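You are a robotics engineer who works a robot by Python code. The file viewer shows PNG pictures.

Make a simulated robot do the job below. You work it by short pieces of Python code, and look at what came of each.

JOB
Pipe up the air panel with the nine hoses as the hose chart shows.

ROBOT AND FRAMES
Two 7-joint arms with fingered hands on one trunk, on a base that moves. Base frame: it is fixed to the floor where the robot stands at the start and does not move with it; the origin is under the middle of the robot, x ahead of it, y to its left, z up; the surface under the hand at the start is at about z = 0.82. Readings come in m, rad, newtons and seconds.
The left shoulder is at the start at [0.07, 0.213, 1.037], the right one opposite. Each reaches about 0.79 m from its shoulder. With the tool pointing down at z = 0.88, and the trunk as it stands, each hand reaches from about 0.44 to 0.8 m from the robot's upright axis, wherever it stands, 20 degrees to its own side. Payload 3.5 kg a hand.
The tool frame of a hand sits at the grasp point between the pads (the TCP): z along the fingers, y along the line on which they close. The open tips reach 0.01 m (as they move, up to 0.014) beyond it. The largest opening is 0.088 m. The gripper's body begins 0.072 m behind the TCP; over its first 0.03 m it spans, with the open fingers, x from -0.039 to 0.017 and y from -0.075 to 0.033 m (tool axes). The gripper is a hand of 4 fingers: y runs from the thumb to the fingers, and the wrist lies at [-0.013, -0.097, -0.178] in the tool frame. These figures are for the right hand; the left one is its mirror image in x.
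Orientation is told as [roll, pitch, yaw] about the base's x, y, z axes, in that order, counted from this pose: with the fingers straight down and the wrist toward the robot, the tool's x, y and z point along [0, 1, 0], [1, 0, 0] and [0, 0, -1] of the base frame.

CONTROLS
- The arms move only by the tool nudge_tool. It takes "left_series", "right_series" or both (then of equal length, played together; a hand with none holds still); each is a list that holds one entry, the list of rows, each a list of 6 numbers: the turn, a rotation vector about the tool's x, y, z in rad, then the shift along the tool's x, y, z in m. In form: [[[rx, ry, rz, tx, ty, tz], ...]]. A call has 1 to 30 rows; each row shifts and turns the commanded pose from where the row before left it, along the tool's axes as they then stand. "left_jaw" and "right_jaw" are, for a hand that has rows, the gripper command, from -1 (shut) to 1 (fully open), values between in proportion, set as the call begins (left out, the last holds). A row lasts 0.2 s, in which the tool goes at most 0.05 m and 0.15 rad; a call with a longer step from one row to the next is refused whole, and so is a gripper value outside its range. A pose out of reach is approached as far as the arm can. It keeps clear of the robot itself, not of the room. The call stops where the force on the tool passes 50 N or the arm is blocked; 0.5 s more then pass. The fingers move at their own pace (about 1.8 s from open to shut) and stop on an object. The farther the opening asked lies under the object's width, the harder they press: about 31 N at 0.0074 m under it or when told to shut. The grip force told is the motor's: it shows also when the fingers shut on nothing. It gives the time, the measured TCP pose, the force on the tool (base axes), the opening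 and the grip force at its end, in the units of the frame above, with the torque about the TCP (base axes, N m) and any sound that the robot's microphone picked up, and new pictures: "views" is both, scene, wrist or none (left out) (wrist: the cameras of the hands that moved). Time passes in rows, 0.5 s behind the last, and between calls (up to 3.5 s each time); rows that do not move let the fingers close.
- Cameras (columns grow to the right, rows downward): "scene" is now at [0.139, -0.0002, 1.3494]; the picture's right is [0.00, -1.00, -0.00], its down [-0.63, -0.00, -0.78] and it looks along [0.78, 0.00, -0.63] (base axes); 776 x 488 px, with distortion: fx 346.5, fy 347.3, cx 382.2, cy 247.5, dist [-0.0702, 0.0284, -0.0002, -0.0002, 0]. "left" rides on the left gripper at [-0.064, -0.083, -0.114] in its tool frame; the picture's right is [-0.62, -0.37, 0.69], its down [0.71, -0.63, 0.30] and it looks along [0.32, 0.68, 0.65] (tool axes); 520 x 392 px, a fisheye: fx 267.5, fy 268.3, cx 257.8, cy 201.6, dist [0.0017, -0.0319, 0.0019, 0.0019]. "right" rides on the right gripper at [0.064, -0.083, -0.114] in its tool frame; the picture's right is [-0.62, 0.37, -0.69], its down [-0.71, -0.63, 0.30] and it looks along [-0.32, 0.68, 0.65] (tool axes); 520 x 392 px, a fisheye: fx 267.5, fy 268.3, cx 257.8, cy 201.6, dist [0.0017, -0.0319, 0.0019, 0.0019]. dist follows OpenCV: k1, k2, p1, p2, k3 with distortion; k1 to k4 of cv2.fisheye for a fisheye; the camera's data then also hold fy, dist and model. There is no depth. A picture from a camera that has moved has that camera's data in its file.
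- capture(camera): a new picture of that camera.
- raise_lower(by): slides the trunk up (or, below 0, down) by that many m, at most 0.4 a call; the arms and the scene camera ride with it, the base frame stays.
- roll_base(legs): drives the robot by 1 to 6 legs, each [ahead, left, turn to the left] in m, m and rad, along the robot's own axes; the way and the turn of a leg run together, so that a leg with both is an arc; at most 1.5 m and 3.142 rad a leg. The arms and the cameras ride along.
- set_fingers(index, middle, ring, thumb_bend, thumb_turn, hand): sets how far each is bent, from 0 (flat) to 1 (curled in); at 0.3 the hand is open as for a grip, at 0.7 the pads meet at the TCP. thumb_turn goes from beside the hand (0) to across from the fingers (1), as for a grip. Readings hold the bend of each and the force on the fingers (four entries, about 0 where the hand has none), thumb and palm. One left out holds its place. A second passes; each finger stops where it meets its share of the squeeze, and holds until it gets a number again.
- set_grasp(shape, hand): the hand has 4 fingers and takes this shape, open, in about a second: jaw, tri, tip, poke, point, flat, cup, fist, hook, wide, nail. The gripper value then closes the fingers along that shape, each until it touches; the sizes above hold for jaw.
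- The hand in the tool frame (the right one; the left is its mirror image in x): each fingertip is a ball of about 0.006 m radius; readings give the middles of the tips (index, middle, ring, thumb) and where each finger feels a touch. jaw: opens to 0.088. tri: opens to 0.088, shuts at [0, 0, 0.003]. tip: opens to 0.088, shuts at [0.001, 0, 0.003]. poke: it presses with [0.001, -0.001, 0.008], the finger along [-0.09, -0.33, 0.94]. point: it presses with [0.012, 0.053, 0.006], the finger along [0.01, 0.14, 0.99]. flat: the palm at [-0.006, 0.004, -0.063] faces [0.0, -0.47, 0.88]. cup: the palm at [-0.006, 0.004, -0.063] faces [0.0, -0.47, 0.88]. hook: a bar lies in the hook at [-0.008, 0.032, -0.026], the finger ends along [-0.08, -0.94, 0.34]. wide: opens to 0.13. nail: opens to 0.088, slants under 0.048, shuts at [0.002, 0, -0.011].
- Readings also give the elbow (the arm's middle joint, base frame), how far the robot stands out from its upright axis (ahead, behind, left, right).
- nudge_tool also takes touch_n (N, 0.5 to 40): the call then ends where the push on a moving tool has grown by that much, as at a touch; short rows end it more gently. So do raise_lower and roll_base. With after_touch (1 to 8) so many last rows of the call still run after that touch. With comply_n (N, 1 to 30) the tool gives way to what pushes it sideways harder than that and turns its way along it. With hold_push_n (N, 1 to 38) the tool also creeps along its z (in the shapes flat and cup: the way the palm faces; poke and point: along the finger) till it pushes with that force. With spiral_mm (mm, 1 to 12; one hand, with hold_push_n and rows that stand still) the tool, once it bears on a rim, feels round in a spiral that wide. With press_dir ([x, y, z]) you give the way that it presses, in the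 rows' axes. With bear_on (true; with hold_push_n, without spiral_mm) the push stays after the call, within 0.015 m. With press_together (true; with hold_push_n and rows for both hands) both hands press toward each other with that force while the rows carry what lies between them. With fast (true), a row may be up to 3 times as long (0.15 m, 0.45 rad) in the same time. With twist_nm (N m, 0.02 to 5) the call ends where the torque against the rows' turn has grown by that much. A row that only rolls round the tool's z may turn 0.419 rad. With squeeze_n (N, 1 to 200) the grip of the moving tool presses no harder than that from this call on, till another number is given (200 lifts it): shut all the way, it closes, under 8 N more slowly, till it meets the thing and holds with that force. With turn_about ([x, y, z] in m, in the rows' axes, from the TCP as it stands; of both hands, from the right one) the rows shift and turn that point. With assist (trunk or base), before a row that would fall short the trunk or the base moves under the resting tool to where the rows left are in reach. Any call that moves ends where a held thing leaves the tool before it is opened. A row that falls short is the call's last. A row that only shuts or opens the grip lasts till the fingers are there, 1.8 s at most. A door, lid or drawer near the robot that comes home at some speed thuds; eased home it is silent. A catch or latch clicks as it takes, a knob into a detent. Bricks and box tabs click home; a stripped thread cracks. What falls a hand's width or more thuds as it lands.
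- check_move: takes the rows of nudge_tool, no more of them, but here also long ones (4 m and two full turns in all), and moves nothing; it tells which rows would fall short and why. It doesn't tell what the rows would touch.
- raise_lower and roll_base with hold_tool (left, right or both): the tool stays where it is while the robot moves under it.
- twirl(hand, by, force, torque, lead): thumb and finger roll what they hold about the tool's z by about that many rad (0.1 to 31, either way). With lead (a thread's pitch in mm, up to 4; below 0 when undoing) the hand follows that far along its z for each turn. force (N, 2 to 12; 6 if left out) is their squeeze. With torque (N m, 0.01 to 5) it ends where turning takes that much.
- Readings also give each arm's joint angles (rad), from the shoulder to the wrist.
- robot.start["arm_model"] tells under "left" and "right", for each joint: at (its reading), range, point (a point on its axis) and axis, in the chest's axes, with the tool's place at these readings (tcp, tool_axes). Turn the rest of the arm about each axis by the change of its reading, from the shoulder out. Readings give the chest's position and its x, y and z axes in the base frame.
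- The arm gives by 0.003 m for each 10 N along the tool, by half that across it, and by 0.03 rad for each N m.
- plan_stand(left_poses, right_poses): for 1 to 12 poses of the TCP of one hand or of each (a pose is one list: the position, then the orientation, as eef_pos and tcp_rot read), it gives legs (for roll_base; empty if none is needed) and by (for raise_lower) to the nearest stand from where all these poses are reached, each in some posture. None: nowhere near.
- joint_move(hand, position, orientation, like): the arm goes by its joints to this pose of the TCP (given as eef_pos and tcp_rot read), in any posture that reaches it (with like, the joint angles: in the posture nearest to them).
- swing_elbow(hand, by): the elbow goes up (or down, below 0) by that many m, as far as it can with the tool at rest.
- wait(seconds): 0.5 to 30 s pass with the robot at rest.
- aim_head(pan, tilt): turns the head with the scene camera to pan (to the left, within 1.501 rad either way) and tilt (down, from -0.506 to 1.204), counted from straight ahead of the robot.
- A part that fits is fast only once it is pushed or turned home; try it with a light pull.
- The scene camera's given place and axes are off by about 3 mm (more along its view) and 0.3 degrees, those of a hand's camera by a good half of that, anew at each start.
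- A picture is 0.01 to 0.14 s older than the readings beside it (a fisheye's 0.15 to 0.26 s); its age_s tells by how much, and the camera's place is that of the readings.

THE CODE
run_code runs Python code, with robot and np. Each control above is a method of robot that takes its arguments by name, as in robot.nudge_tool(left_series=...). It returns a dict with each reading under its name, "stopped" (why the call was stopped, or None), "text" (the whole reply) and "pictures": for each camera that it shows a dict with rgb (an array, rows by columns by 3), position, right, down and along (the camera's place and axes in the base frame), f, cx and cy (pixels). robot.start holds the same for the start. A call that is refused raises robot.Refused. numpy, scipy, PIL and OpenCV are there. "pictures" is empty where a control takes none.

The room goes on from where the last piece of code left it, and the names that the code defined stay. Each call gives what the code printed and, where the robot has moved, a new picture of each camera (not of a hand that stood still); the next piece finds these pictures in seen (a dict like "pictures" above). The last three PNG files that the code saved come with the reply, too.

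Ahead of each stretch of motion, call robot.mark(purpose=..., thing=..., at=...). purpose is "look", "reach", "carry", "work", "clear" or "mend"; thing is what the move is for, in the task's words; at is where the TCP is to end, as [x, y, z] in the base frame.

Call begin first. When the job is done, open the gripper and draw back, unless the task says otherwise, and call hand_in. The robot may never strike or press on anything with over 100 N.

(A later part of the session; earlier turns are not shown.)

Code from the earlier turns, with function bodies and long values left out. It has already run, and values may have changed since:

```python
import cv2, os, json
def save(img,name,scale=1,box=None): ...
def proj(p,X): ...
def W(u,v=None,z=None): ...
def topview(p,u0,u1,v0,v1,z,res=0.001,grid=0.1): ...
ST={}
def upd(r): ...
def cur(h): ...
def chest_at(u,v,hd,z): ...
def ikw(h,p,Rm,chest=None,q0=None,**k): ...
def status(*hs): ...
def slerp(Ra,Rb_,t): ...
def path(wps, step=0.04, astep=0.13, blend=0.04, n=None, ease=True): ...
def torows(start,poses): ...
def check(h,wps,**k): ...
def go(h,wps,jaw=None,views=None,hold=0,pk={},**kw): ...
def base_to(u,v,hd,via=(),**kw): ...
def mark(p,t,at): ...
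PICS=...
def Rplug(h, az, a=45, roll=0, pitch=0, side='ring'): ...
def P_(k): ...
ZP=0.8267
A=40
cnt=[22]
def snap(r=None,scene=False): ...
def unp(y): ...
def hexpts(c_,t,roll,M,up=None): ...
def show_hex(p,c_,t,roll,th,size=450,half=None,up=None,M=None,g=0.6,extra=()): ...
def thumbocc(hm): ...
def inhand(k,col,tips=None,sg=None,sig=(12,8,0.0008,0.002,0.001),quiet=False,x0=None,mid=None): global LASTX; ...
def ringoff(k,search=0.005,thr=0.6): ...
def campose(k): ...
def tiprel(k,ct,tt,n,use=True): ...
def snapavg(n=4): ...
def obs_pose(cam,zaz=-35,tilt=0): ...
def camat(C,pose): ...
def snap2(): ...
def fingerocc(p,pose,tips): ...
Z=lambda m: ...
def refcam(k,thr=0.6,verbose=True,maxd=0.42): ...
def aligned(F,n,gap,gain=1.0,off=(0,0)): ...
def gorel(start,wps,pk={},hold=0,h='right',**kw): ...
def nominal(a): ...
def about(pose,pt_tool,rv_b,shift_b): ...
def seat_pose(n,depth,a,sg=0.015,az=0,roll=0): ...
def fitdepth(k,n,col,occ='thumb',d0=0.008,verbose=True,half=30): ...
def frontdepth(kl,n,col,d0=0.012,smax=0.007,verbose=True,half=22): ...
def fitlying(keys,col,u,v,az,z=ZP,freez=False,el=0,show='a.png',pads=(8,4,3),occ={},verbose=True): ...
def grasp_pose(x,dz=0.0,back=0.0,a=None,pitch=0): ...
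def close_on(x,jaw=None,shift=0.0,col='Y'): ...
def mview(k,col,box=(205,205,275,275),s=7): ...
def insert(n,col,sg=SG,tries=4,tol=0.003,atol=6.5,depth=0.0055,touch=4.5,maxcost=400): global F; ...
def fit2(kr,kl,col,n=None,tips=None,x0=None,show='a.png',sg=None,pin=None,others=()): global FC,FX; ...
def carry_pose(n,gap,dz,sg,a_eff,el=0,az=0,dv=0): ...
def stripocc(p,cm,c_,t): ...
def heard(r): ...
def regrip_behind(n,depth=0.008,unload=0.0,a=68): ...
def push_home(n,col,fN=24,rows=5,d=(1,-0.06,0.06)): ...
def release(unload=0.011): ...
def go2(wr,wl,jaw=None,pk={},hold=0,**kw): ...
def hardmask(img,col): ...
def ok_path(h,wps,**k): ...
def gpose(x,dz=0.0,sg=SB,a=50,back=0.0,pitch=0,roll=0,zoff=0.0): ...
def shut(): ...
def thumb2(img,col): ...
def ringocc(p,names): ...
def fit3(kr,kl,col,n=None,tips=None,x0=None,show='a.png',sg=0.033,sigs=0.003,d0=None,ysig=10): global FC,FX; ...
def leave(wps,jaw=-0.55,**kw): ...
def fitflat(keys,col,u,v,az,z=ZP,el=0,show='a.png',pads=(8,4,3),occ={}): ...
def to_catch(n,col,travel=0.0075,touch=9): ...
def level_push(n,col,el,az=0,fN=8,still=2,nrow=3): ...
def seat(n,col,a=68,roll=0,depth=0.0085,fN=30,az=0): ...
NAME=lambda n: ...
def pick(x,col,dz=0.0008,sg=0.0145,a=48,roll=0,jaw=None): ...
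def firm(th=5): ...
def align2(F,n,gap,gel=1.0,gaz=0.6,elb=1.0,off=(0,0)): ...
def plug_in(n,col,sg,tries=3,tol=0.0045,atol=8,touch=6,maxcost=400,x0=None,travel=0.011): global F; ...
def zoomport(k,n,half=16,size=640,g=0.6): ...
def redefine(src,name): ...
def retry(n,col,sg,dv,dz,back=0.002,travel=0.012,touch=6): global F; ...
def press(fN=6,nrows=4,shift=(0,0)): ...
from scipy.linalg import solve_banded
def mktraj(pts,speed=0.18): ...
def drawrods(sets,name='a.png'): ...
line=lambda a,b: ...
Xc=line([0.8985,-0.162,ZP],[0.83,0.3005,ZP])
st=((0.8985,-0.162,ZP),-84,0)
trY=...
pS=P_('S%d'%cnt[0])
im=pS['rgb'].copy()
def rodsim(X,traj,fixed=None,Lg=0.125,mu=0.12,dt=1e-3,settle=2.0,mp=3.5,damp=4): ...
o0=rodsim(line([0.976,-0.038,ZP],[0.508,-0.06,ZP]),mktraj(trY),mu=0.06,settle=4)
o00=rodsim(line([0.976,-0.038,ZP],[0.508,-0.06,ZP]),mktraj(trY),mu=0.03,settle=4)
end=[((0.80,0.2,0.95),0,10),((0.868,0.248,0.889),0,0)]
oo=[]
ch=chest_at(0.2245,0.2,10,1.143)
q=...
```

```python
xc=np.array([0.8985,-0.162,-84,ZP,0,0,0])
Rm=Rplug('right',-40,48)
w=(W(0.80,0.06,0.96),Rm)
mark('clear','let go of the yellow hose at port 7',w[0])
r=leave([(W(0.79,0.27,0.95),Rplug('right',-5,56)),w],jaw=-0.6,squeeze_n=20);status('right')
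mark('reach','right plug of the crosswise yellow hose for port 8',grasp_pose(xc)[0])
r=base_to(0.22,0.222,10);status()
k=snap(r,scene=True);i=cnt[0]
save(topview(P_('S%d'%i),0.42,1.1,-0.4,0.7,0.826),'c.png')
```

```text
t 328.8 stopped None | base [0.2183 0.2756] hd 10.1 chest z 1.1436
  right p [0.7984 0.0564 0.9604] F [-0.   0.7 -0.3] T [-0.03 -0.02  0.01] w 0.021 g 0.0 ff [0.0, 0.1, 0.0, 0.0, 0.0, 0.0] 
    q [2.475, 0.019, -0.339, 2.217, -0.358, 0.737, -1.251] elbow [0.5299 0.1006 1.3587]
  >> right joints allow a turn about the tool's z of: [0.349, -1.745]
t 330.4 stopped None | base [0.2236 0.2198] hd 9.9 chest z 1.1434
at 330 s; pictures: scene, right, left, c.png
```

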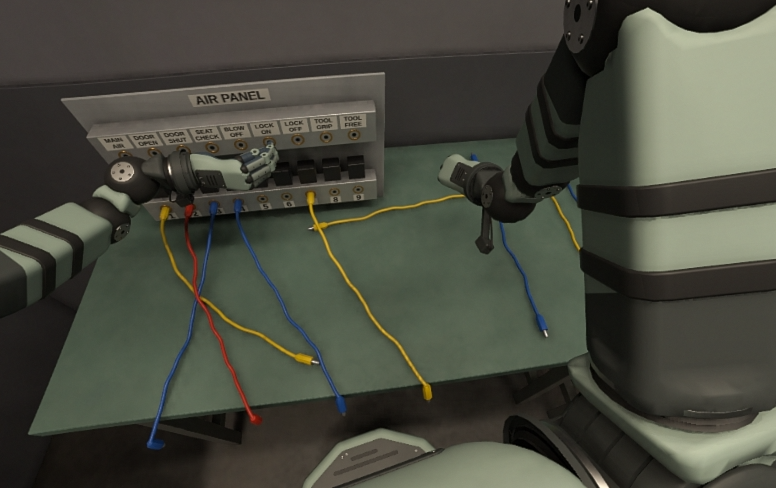

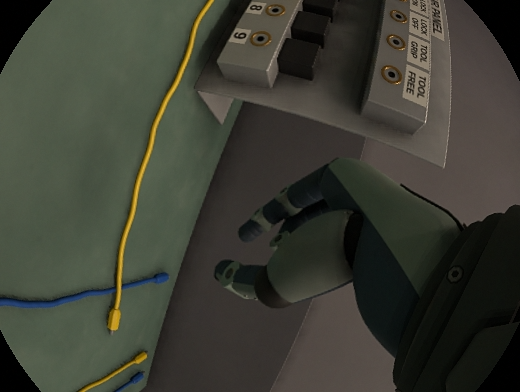

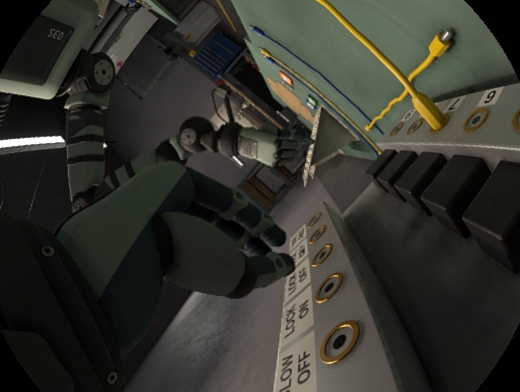

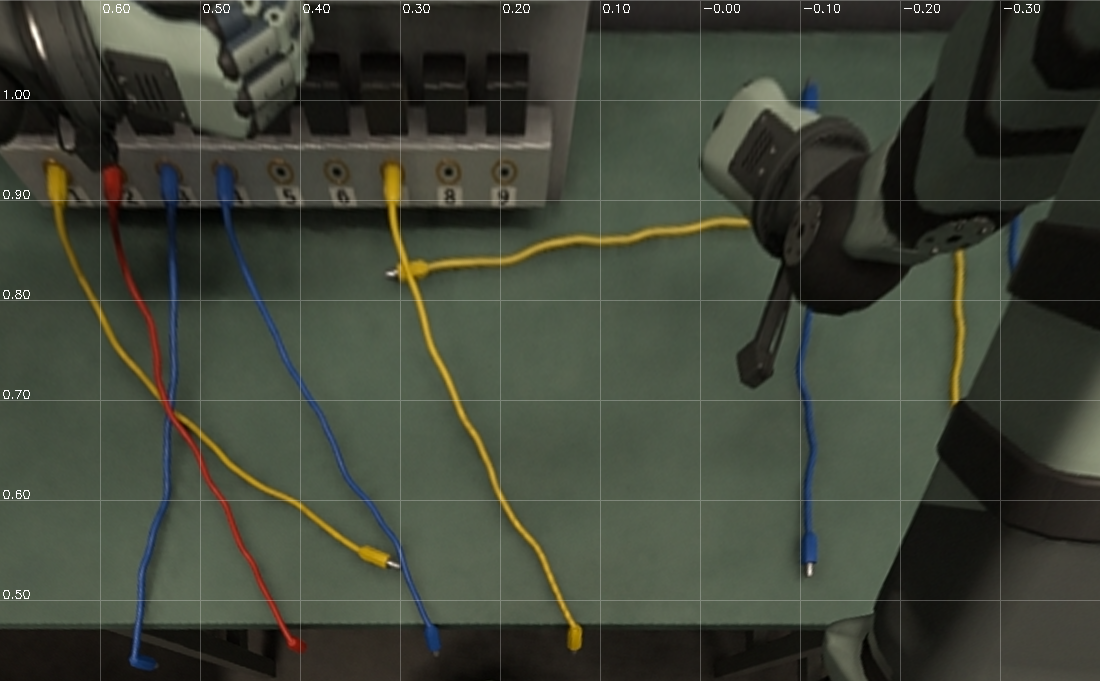

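```python
xc=fitflat(['R%d'%i],'Y',*xc[:3],show='b.png')
h=grasp_pose(xc,dz=0.02)
wps=[(h[0]+W(-0.01,0.02,0.03),h[1]),h]
if ok_path('right',wps):
    r=go('right',wps,hold=2,pk=dict(step=0.04,blend=0.04));status('right')
    k=snap();xc2=fitflat([k],'Y',*xc[:3],show='a.png');xc3=fitlying([k,'R%d'%i],'Y',*xc2[:3],freez=True,show='c.png')
else: check('right',wps)
```

```text
plug [  0.8967  -0.1603 -87.4575   0.9104  -1.6233] cost 16
t 332.7 stopped None | base [0.2235 0.2199] hd 9.9 chest z 1.144
  right p [ 0.8949 -0.1432  0.8494] F [-0.2 -1.1 -0.3] T [-0.02  0.01 -0.01] w 0.021 g 0.0 ff [0.0, 0.0, 0.0, 0.0, 0.0, 0.0] 
    q [1.861, 0.073, -0.227, 1.342, 0.508, 0.208, -0.316] elbow [0.6194 0.0462 1.2004]
  >> right joints allow a turn about the tool's z of: [0.873, -1.396]
plug [  0.8967  -0.1622 -84.1827   9.0332 -12.8942] cost 58
plug [  0.8955  -0.1594 -80.9182   0.827   -3.7637  -3.6002  -1.0211] cost 84
at 333 s; pictures: scene, right, b.png, a.png, c.png
```

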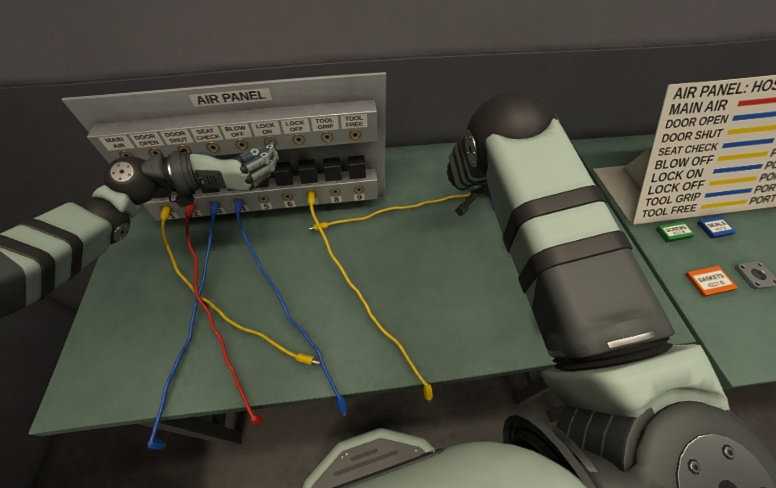

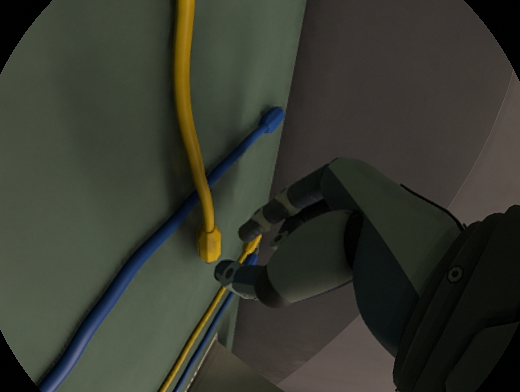

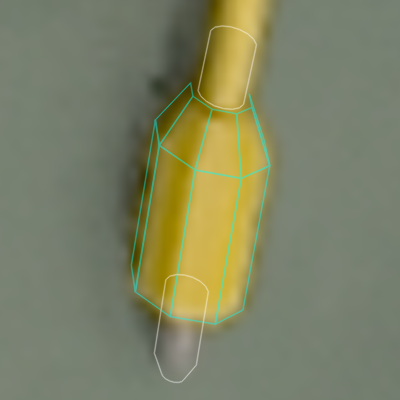

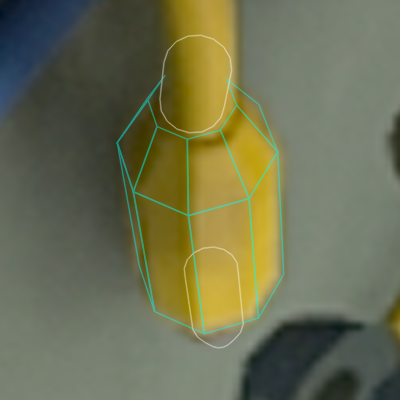

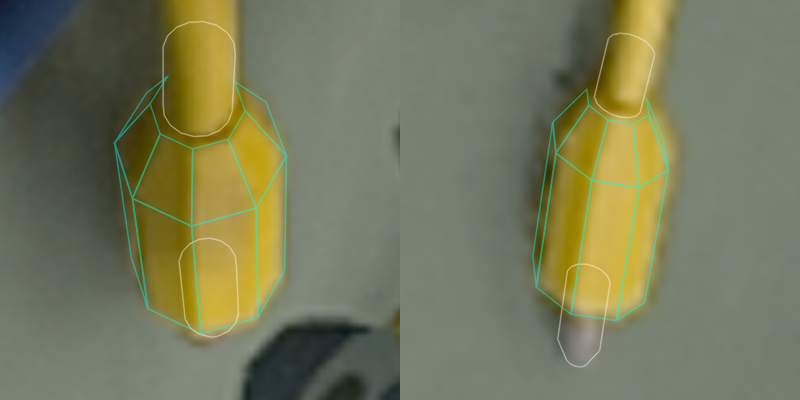

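```python
xc=np.array([0.896,-0.1605,-83,0.8272,0,0,0])
print(pick(xc,'Y',dz=0.0005))
n='L8';col='Y'
s0=cur('right')
wpsC=[(s0[0]+W(-0.004,-0.01,0.035),s0[1]),(W(0.85,-0.19,0.93),Rplug('right',-75,48,pitch=10)),(W(0.76,-0.21,1.05),Rplug('right',-50,48,pitch=18)),(W(0.72,-0.08,1.09),Rplug('right',-15,48,pitch=18)),(W(0.76,0.11,1.01),Rplug('right',5,48,pitch=14)),(W(0.78,0.21,0.94),Rplug('right',5,46,pitch=6))]
check('right',wpsC,step=0.04,blend=0.07)
```

```text
aim err [ 0.0009 -0.0001 -0.0013] F [0.5315 1.0087 0.9   ] [0.0, 0.0, 0.0, 0.0, 0.0, 0.0]
t 334.8 stopped None | base [0.2235 0.2199] hd 9.9 chest z 1.144
  right p [ 0.895  -0.1437  0.8291] F [-0.2  0.3 -0.1] T [-0.    0.01  0.04] w 0.0127 g 20.3 ff [14.0, 0.1, 0.1, 0.0, 14.1, 0.0] 
    q [1.826, 0.089, -0.243, 1.356, 0.445, 0.298, -0.34] elbow [0.6197 0.0428 1.1871]
  >> right joints allow a turn about the tool's z of: [0.873, -1.571]
[[0.0013, 0.0096, 0.0024], [-0.0071, -0.0033, -0.0419], [-0.0213, -0.0064, -0.0489], [0.0005, -0.0113, 0.0013]] [[0.0013, 0.0069, 0.003], None, None, [0.0005, -0.0075, 0.0021]]
R111 pitch 12.1 yaw 5.2 dy -0.6 dw 0.1 s 14.0 roll 7 hose 10 23 cost 181 sd [1.  2.2] tip [-16.2   1.1  23.9]
True
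check right 22 every row is in reach
right fingertips at the last pose, as now bent (base frame): [[0.807, 0.079, 0.938], [0.775, 0.069, 0.972], [0.778, 0.066, 0.987], [0.805, 0.059, 0.94]]
at 335 s; pictures: scene, right, a.png
```

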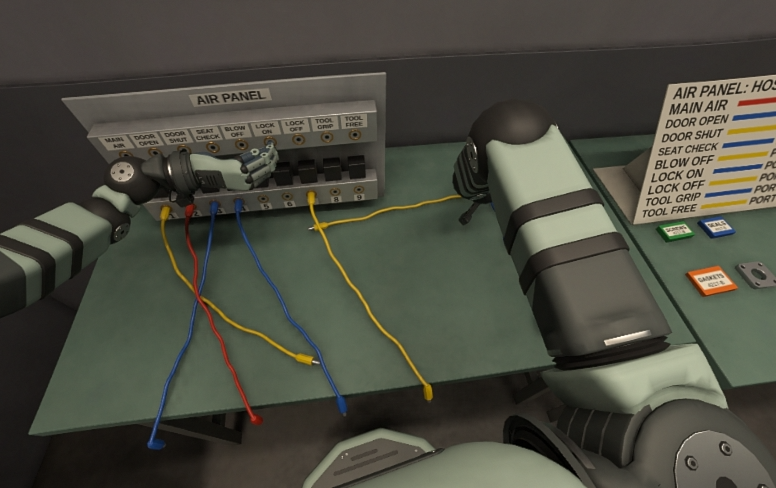

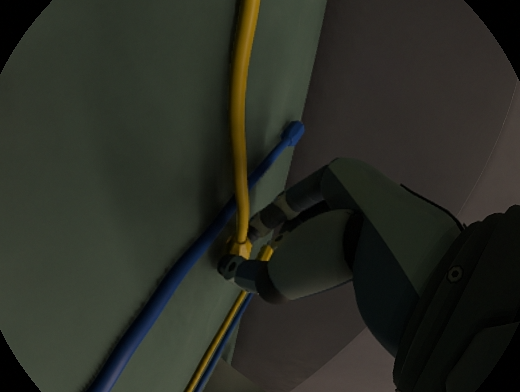

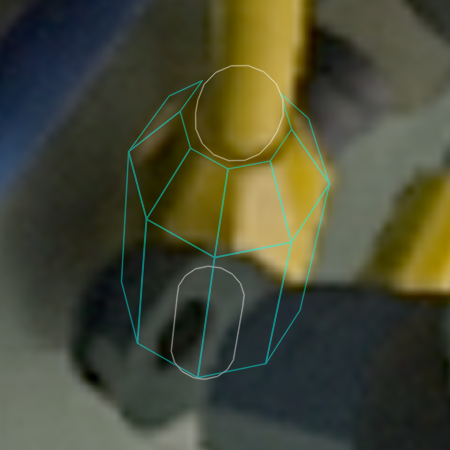

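```python
mark('carry','yellow hose plug to port 8',carry_pose(n,0.007,0,0.016,46)[0])
r=go('right',wpsC,pk=dict(step=0.034,blend=0.07),hold=1);status('right');print(ST['right_fingertips'],ST['right_touch'])
kr,kl=snap2();PICS['S%d'%cnt[0]]=robot.capture(camera='scene')['pictures']['scene']
if firm():
    F=fit2(kr,kl,col,n,sg=0.016)
save(PICS[kl]['rgb'],'b.png',1.5)
```

```text
t 340.5 stopped None | base [0.2235 0.2199] hd 9.9 chest z 1.1426
  right p [0.7795 0.2106 0.9394] F [-0.2 -0.6  0.8] T [0.01 0.   0.01] w 0.0105 g 19.5 ff [18.2, 0.1, 0.1, 0.1, 18.1, 0.0] 
    q [2.297, -0.061, -0.183, 2.068, -0.922, 0.562, -1.979] elbow [0.5622 0.08   1.3175]
  >> right joints allow a turn about the tool's z of: [0.873, -0.524]
[[0.0013, 0.0096, 0.0024], [-0.007, -0.0026, -0.0506], [-0.021, -0.0033, -0.0555], [0.0006, -0.0102, 0.0012]] [[0.0004, 0.0072, 0.003], None, None, [-0.0009, -0.007, 0.0023]]
R112 pitch 6.3 yaw -0.4 dy -0.0 dw 0.6 s 17.0 gapL [-0.4  0.6] cost 249 | tip rel L8 [-56.7 -34.   51.5] az 4.6 el 6.1
at 341 s; pictures: scene, right, a.png, b.png
```

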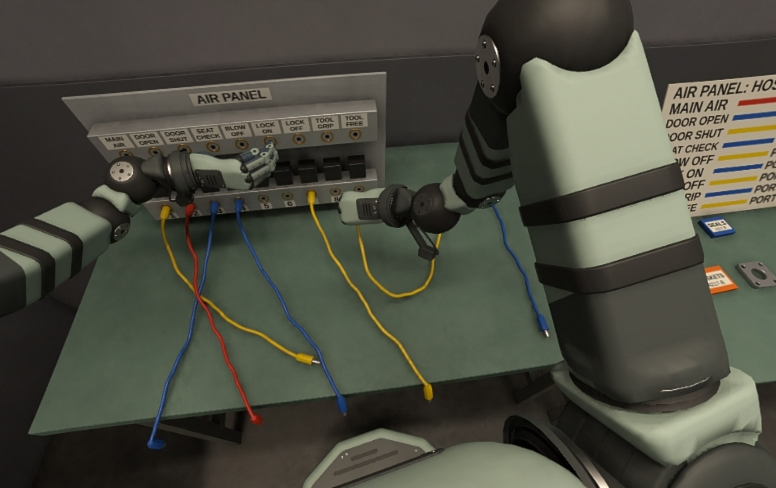

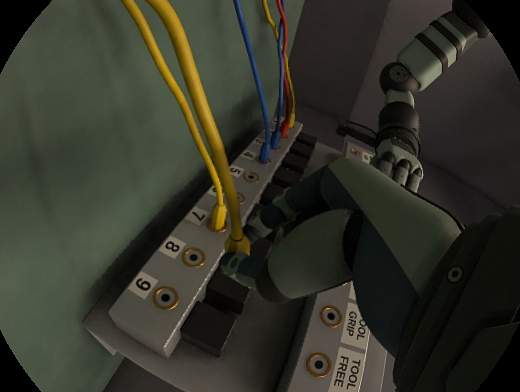

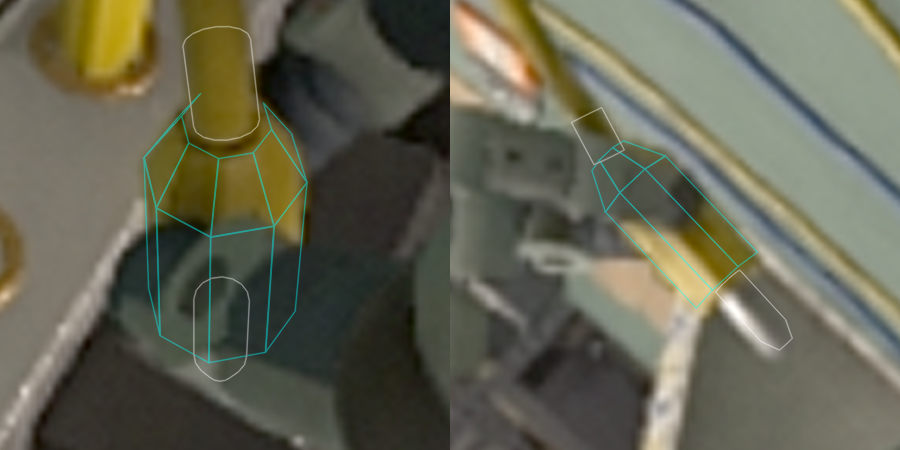

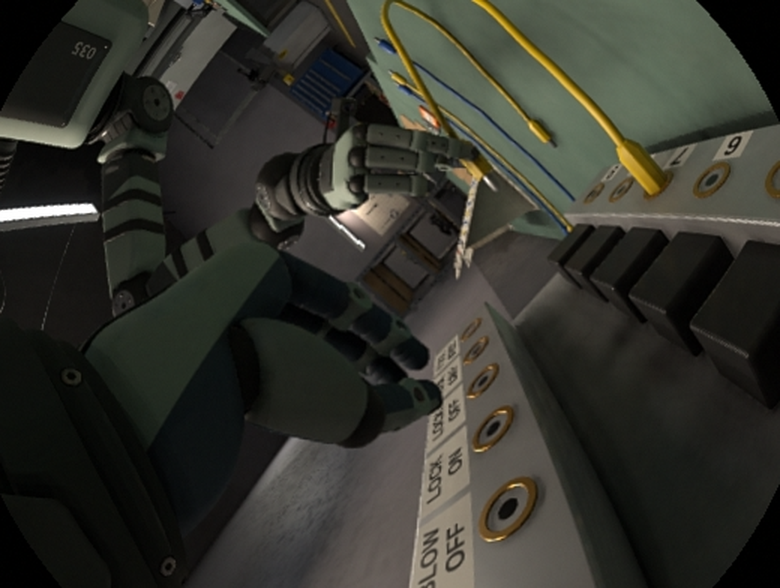

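```python
OFF={'Y':(0.0,-0.0008),'B':(0.0006,0.0004),'R':(0.0003,-0.0002)}
def plug_in(n,col,sg,tries=3,tol=0.0045,atol=8,touch=12,maxcost=400,x0=None,travel=0.0125):
    global F
    off=np.array(OFF[col])
    for i in range(tries):
        kr,kl=snap2();F=fit2(kr,kl,col,n,show='a.png',sg=sg,x0=x0);e=F['e'];an=np.degrees(np.arccos(F['t'][0]));x0=FX
        if np.abs(e[1:]).max()>0.025 or an>35 or FC>maxcost: print('implausible');return None
        if np.hypot(*(e[1:]-off))<tol and an<atol:
            g=max(min(-e[0]-0.001,0.0035),0.002);w1=align2(F,n,g,off=off,elb=1.0 if col=='B' else 0.5);w2=(w1[0]+W(g+travel,0,0),w1[1])
            rows=torows(F['tool'],path([F['tool'],w1],n=2 if an>4 else 1,ease=False)+path([w1,w2],step=0.0028,ease=False))+[[0.]*6]
            r=upd(robot.nudge_tool(right_series=[rows],touch_n=touch));status('right')
            kr,kl=snap2();F=fit2(kr,kl,col,n,show='c.png',sg=sg,x0=x0)
            dp,im=frontdepth(kl,n,col,d0=max(F['e'][0],0),smax=0.005);save(np.hstack([zoomport(kr,n,size=450),zoomport(kl,n,size=450),im]),'b.png')
            return dp
        if i==tries-1: return None
        r=gorel(F['tool'],[align2(F,n,0.005,gel=0.9,off=off)],pk=dict(step=0.008,astep=0.1),hold=2);print('t',ST['time'])
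sg=0.0175
cp=carry_pose(n,0.007,0.0,sg,45)
r=go('right',[(cp[0]+W(-0.02,-0.003,0.008),cp[1]),cp],pk=dict(step=0.025,blend=0.02),hold=2);status('right')
dp=plug_in(n,col,sg);print(dp)
```

```text
t 342.8 stopped None | base [0.2235 0.2199] hd 9.9 chest z 1.1427
  right p [0.8265 0.2471 0.8933] F [ 0.  -0.1  0. ] T [0.02 0.   0.  ] w 0.0105 g 19.9 ff [18.3, 0.0, 0.0, 0.0, 18.2, 0.0] 
    q [2.159, -0.161, -0.094, 1.754, -0.632, 0.463, -1.543] elbow [0.5749 0.112  1.2819]
  >> right joints allow a turn about the tool's z of: [2.793, -0.698]
R113 pitch 5.4 yaw -1.0 dy 0.2 dw 0.4 s 17.4 gapL [-0.3  1.1] cost 78 | tip rel L8 [-7.8  0.6  0.6] az -0.6 el -0.6
t 344.9 stopped None | base [0.2235 0.2199] hd 9.9 chest z 1.1438
  right p [0.8445 0.2476 0.8919] F [-6.9  0.5 -0.2] T [-0.02 -0.02  0.04] w 0.0108 g 20.2 ff [19.4, 0.0, 0.0, 0.0, 19.4, 0.0] 
    q [2.122, -0.145, -0.105, 1.665, -0.628, 0.408, -1.518] elbow [0.5832 0.1117 1.2705]
  >> right joints allow a turn about the tool's z of: [3.316, -0.873]
R114 pitch 3.0 yaw -1.3 dy 0.7 dw 0.2 s 15.9 gapL [-0.2  0.7] cost 112 | tip rel L8 [7.2 0.6 0.2] az -0.8 el 1.6
L114 L8 depth 7.6 dz -0.1 cost 15
0.007592494884231831
at 345 s; pictures: scene, right, a.png, c.png, b.png
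```

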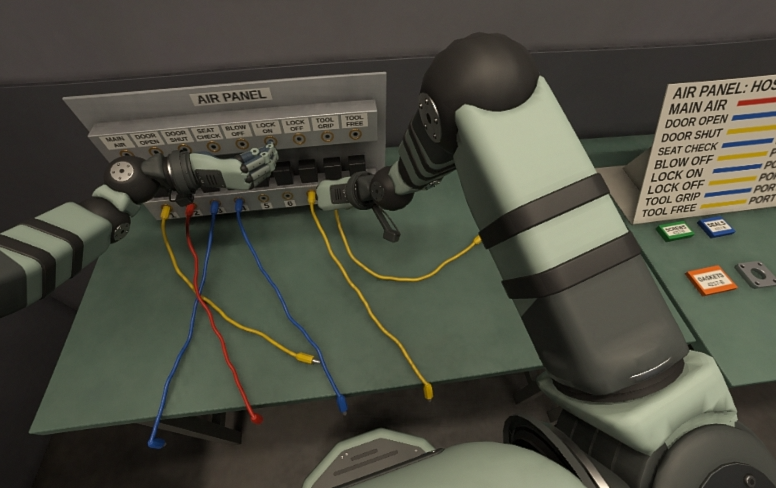

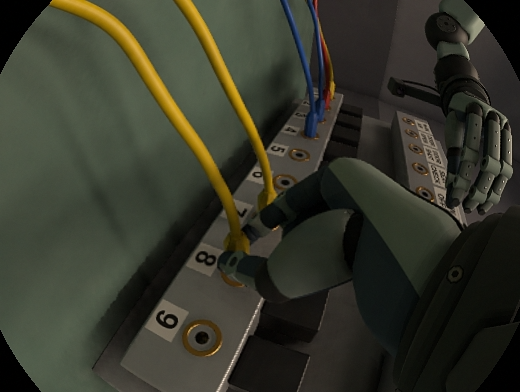

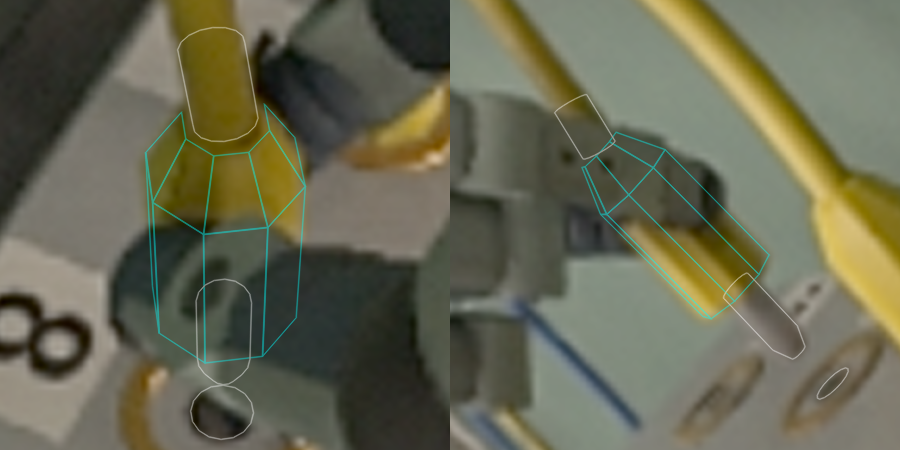

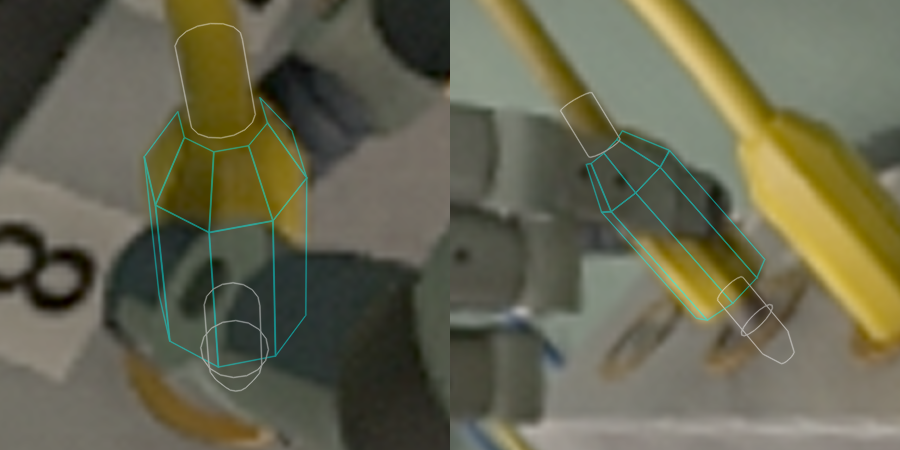

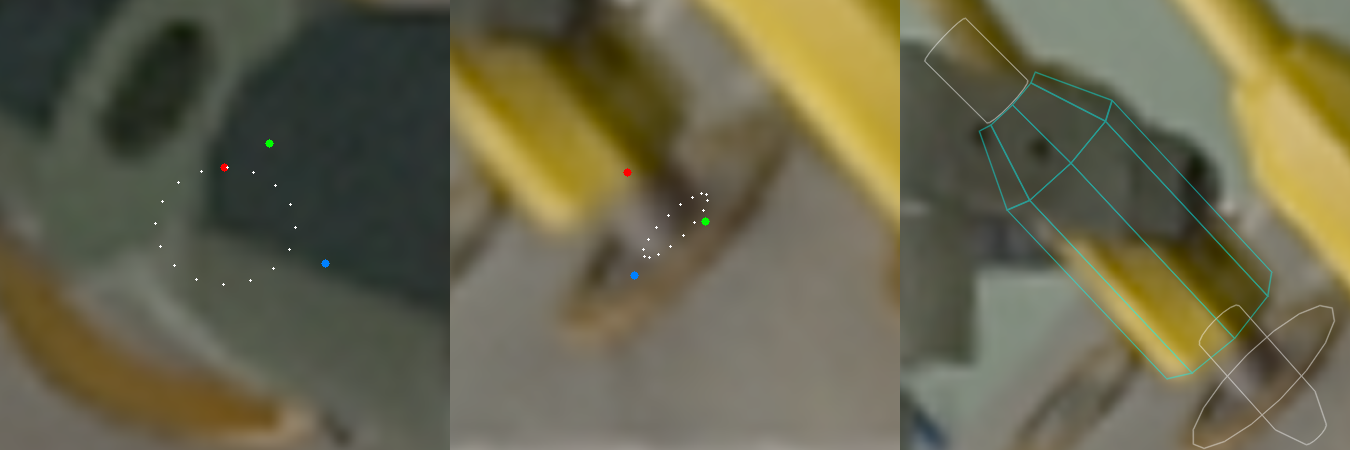

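```python
print(ok_path('right',[seat_pose(n,0.0145,66,sg=0.0325,roll=-10)]))
print(seat(n,col,a=66,roll=-10))
```

```text
True
regrip err [-0.0004 -0.0004 -0.0001] None
L115 L8 depth 7.5 dz 0.4 cost 11
w 0.0003 [3.6, 0.1, 0.1, 0.1, 4.3, 0.0] [[0.0014, 0.0011, 0.0054], None, None, [0.0004, -0.0074, 0.0051]]
t 349.5 stopped None | base [0.2233 0.2198] hd 9.9 chest z 1.1433
  right p [0.8345 0.2508 0.8909] F [-22.2  -0.4   2.7] T [ 0.01  0.02 -0.14] w 0.0003 g 5.1 ff [10.3, 0.0, 0.0, 0.0, 13.4, 0.1] 
    q [2.084, -0.19, 0.002, 1.798, -0.447, 0.806, -1.827] elbow [0.5822 0.1252 1.2583]
  >> right joints allow a turn about the tool's z of: [5.061, -0.349]
  >> heard: snap
[0.0088 0.0026 0.0009] [[0.0006, 0.0042, 0.0038], [-0.0072, -0.0028, -0.0417], [-0.0208, -0.0063, -0.0478], [0.0006, -0.0106, 0.0037]]
L116 L8 depth 14.9 dz 0.5 cost 13
True
at 350 s; pictures: scene, right, c.png, b.png
```

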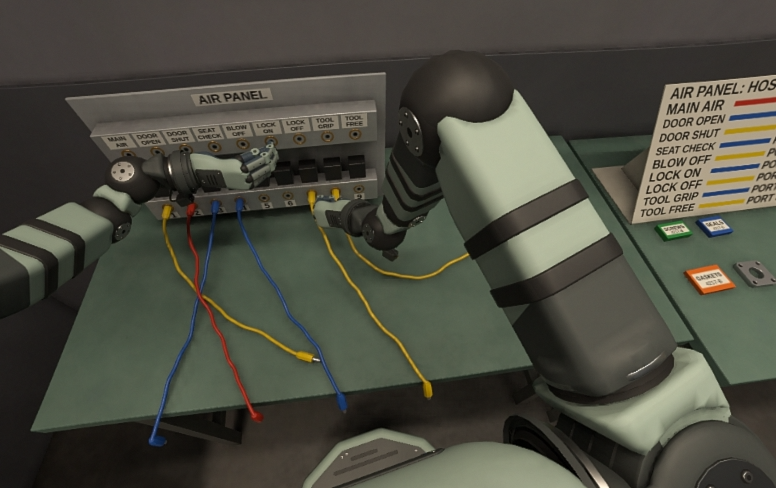

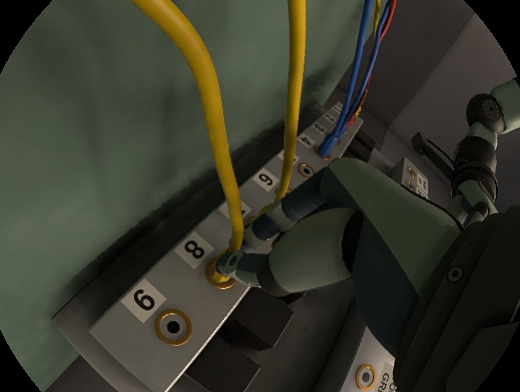

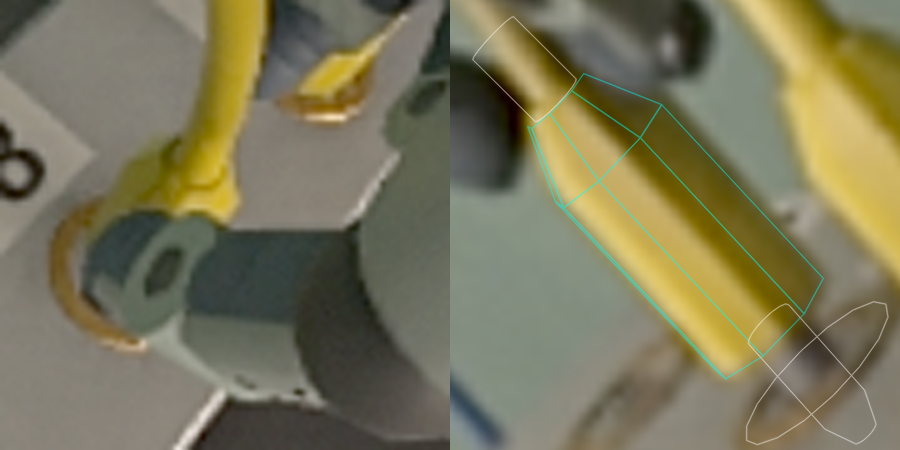

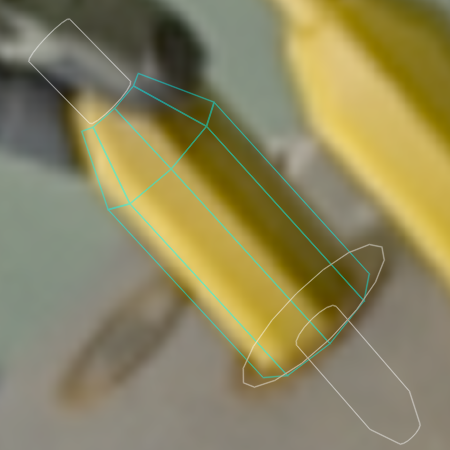

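```python
Rm=Rplug('right',0,48)
w=(W(0.80,0.17,0.965),Rm)
mark('clear','let go of the yellow hose at port 8',w[0])
r=leave([(W(0.795,0.24,0.95),slerp(cur('right')[1],Rm,0.5)),w],jaw=-0.6,squeeze_n=20);status('right')
xb=np.array([1.008,-0.107,-5,ZP,0,0,0])
mark('reach','far plug of the blue hose for port 5',grasp_pose(xb)[0])
r=base_to(0.225,0.03,10);status()
k=snap(r,scene=True);i=cnt[0]
save(topview(P_('S%d'%i),0.42,1.1,-0.4,0.7,0.826),'c.png')
xb=fitflat(['R%d'%i],'B',*xb[:3],show='b.png')
```

```text
t 351.5 stopped None | base [0.2235 0.2199] hd 9.9 chest z 1.1435
  right p [0.8014 0.1666 0.9671] F [-0.1  0.7  0.4] T [ 0.01  0.02 -0.01] w 0.0165 g 0.0 ff [0.0, 0.0, 0.0, 0.0, 0.0, 0.0] 
    q [2.417, 0.154, -0.117, 2.049, -0.689, 0.375, -1.911] elbow [0.546  0.0157 1.3446]
  >> right joints allow a turn about the tool's z of: [2.094, -1.047]
t 353.5 stopped None | base [0.2222 0.0352] hd 10.4 chest z 1.1428
plug [ 1.0017 -0.1116 -0.4257 -2.6613 -0.2418] cost 15
at 353 s; pictures: scene, right, left, c.png, b.png
```

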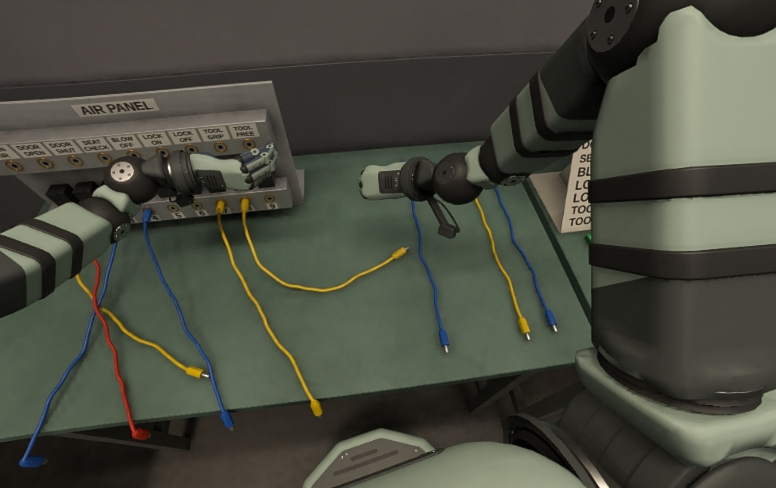

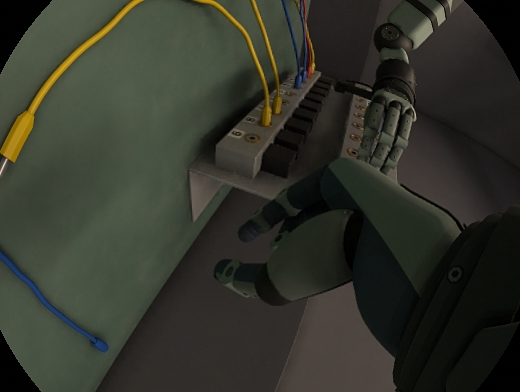

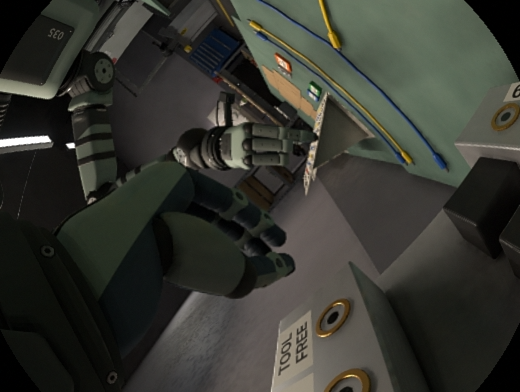

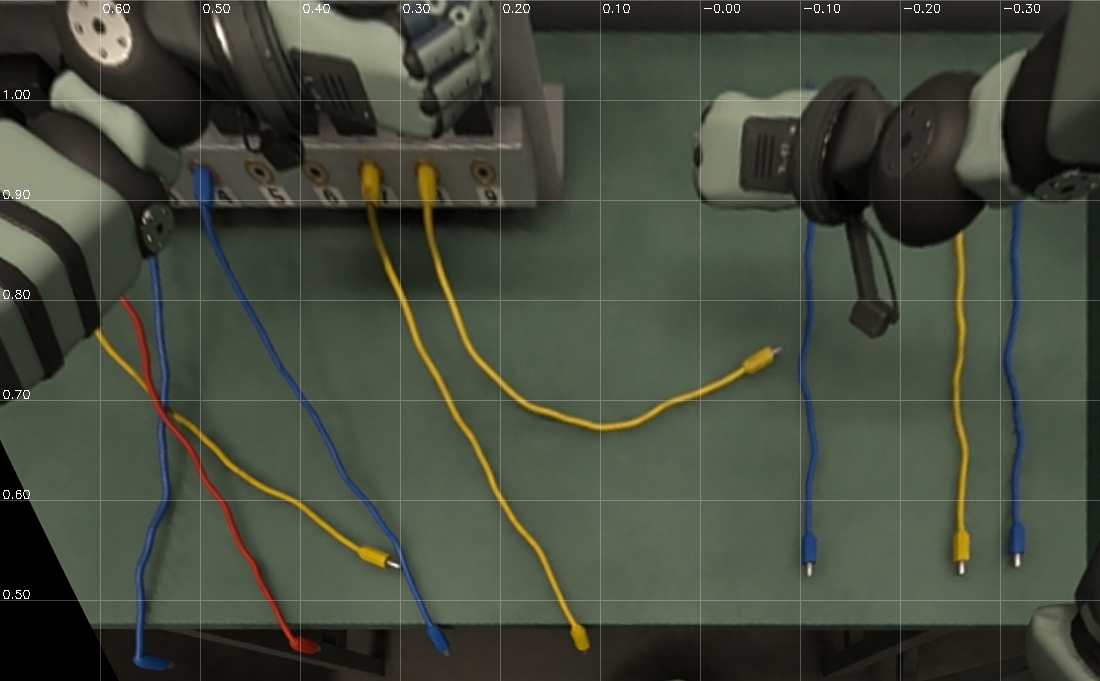

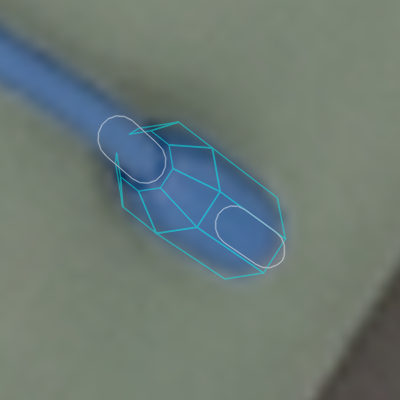

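```python
def hover(x,col,via=(),jaw=None,dz=0.02,roll=0):
    h=gpose(x,dz=dz+0.0006,sg=0.014,a=48,roll=roll);wps=list(via)+[h]
    if not ok_path('right',wps): check('right',wps);return None
    r=go('right',wps,hold=2,jaw=jaw,pk=dict(step=0.04,blend=0.05));status('right')
    if r['stopped']: return None
    k=snap();x2=fitflat([k],col,*x[:3],show='b.png')
    if np.hypot(*(x2-x)[:2])>0.012 or abs(x2[2]-x[2])>15: print('fit far off');return None
    x2[2]=(x2[2]+x[2])/2
    return x2
xb2=hover(xb,'B',via=[(W(0.91,-0.09,0.905),Rplug('right',0,48))],jaw=-0.54)
if xb2 is not None: print(pick(xb2,'B',dz=0.0005))
```

```text
t 356.1 stopped None | base [0.2222 0.0351] hd 10.4 chest z 1.1434
  right p [ 0.9864 -0.1085  0.852 ] F [-0.1 -0.6 -0.5] T [ 0.03 -0.    0.02] w 0.0188 g 0.0 ff [0.1, 0.0, 0.0, 0.0, 0.0, 0.1] 
    q [1.641, 0.363, 0.003, 0.757, -0.756, -0.113, -1.649] elbow [ 0.621  -0.2183  1.1347]
  >> right joints allow a turn about the tool's z of: [3.84, -1.047]
plug [ 1.0092 -0.106  -1.7122 -1.7841  1.7545] cost 88
aim err [-0.0014 -0.0005 -0.0005] F [-1.0437  0.7284  1.4   ] [0.7, 0.1, 0.0, 0.1, 0.9, 0.0]
t 358.2 stopped None | base [0.2222 0.0352] hd 10.4 chest z 1.1432
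  right p [ 0.9933 -0.1053  0.8287] F [0.1 0.4 2. ] T [ 0.05 -0.02  0.  ] w 0.0015 g 13.5 ff [4.3, 0.0, 0.0, 0.0, 2.0, 0.0] 
    q [1.51, 0.358, 0.066, 0.581, -0.744, -0.161, -1.616] elbow [ 0.6182 -0.2109  1.0951]
  >> right joints allow a turn about the tool's z of: [3.491, -0.698]
[[-0.0001, 0.0109, 0.0047], [-0.0065, -0.003, -0.0391], [-0.0209, -0.0056, -0.0459], [0.0, -0.0112, 0.003]] [[0.0004, 0.0102, 0.0081], None, None, [-0.0004, -0.007, 0.0033]]
R119 pitch 6.8 yaw -5.9 dy 1.3 dw 0.0 s 12.5 roll 3 hose -3 10 cost 34 sd [0.9 2. ] tip [-18.1  -1.5  23.1]
False
at 358 s; pictures: scene, right, b.png, a.png
```

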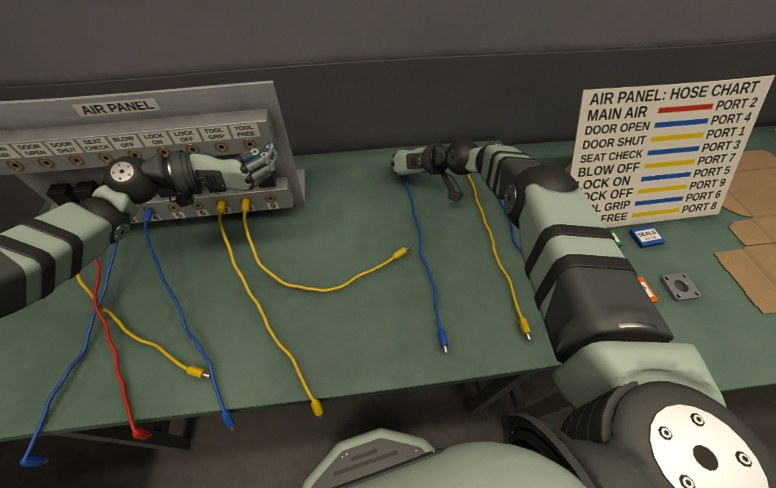

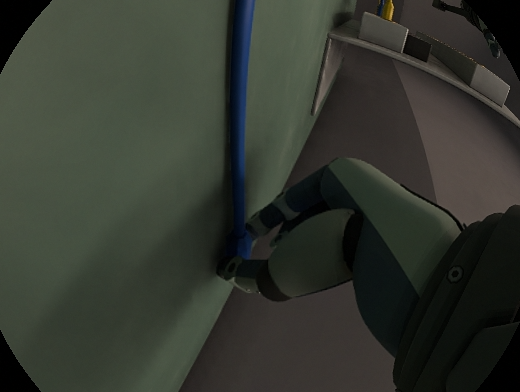

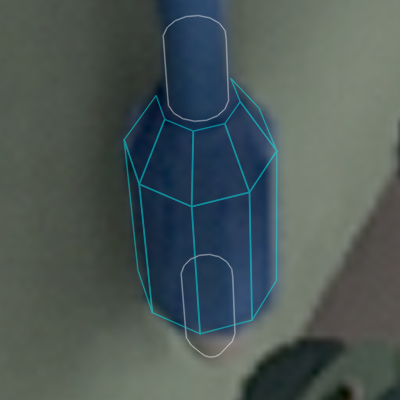

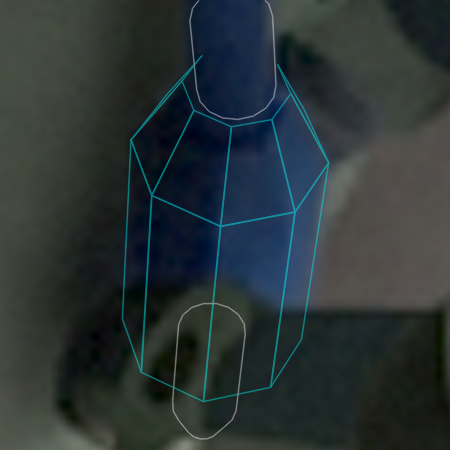

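```python
n='L5';col='B'
mark('carry','blue hose plug to port 5',carry_pose(n,0.007,0,0.015,46)[0])
s0=cur('right')
r=upd(robot.nudge_tool(right_series=[torows(s0,[(s0[0]+W(0,0,0.001),s0[1]),(s0[0]+W(0,0,0.002),s0[1]),(s0[0]+W(0,0,0.004),s0[1])])]));status('right');print(ST['right_fingertips'],ST['right_touch'])
if firm(8):
    s0=cur('right')
    wps=[(s0[0]+W(-0.006,0,0.035),s0[1]),(W(0.91,-0.09,0.99),Rplug('right',3,48,pitch=17)),(W(0.80,-0.04,1.06),Rplug('right',8,48,pitch=24)),(W(0.775,0.0,1.06),Rplug('right',12,48,pitch=22))]
    if ok_path('right',wps):
        r=go('right',wps,pk=dict(step=0.035,blend=0.06));status('right')
        if not r['stopped'] and firm():
            r=base_to(0.22,0.375,10);status('right')
    else: check('right',wps)
```

```text
t 359.3 stopped None | base [0.2222 0.0351] hd 10.4 chest z 1.1425
  right p [ 0.9934 -0.1077  0.8305] F [-0.2 -0.  -0.3] T [-0.02 -0.01  0.01] w 0.0047 g 9.3 ff [9.8, 0.0, 0.0, 0.1, 9.9, 0.0] 
    q [1.52, 0.358, 0.061, 0.592, -0.744, -0.161, -1.614] elbow [ 0.6218 -0.2151  1.0983]
  >> right joints allow a turn about the tool's z of: [3.491, -0.698]
[[0.0, 0.0103, 0.0033], [-0.0066, -0.0014, -0.0465], [-0.0213, -0.0062, -0.0533], [0.0005, -0.0114, 0.0027]] [[0.0007, 0.0068, 0.0038], None, None, [-0.0004, -0.0072, 0.0036]]
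t 363.1 stopped None | base [0.2222 0.0352] hd 10.4 chest z 1.1445
  right p [0.7728 0.0018 1.0603] F [ 0.4  0.1 -0.7] T [ 0.04  0.02 -0.01] w 0.0051 g 8.9 ff [9.2, 0.0, 0.0, 0.0, 9.0, 0.0] 
    q [2.553, 0.194, -0.208, 2.232, -1.059, 0.429, -2.447] elbow [ 0.5231 -0.1886  1.3673]
  >> right joints allow a turn about the tool's z of: [1.222, -0.873]
t 365.9 stopped None | base [0.2231 0.373 ] hd 9.3 chest z 1.1458
  right p [0.7722 0.3317 1.0604] F [0.2 0.7 0. ] T [-0.01 -0.01  0.01] w 0.0049 g 8.7 ff [9.5, 0.0, 0.0, 0.1, 9.4, 0.0] 
    q [2.553, 0.192, -0.206, 2.236, -1.059, 0.433, -2.454] elbow [0.5227 0.1419 1.3703]
at 366 s; pictures: scene, right, left
```

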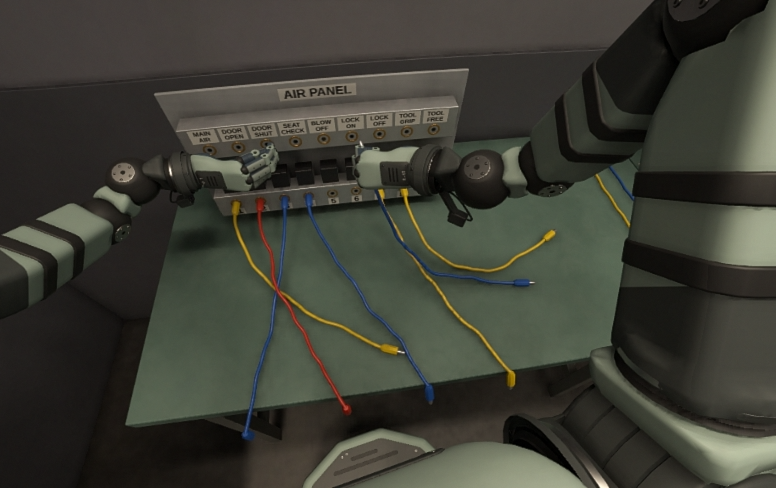

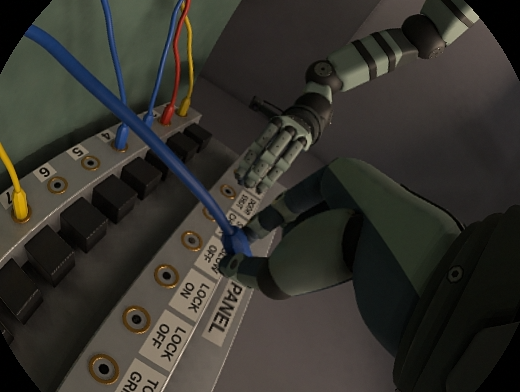

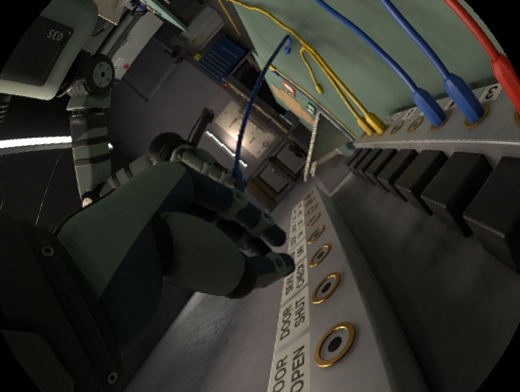

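```python
kr,kl=snap2();ct,tt,im=inhand(kr,col,sg=0.0135,sig=(25,2,0.0008,0.002,0.002));save(im,'b.png')
a_eff=max(A+LASTX[0],32)
cp=carry_pose(n,0.022,0.008,0.0135,a_eff+3)
r=go('right',[(W(0.775,0.385,0.97),slerp(cur('right')[1],cp[1],0.6)),cp],pk=dict(step=0.03,blend=0.04),hold=2);status('right')
kr,kl=snap2();F=fit2(kr,kl,col,n,sg=0.0135,x0=list(LASTX)+[0,0])
```

```text
R120 pitch -10.7 yaw 1.0 dy 1.9 dw 0.5 s 14.1 roll 6 hose -21 2 cost 158 sd [1.3 1.4] tip [-23.7   2.   17.4]
t 368.1 stopped None | base [0.2231 0.3731] hd 9.3 chest z 1.1458
  right p [0.8184 0.4007 0.9007] F [-0.2 -0.7 -0.1] T [-0.01  0.02  0.01] w 0.0049 g 9.5 ff [9.8, 0.0, 0.1, 0.1, 9.6, 0.1] 
    q [2.199, -0.089, -0.007, 1.712, -0.559, 0.229, -1.456] elbow [0.574  0.2433 1.2964]
  >> right joints allow a turn about the tool's z of: [1.571, -1.396]
R121 pitch -10.2 yaw -0.3 dy 0.3 dw -0.3 s 12.0 gapL [-0.   0.2] cost 156 | tip rel L5 [-22.4   3.2  10.9] az -0.1 el 5.3
at 368 s; pictures: scene, right, b.png, a.png
```

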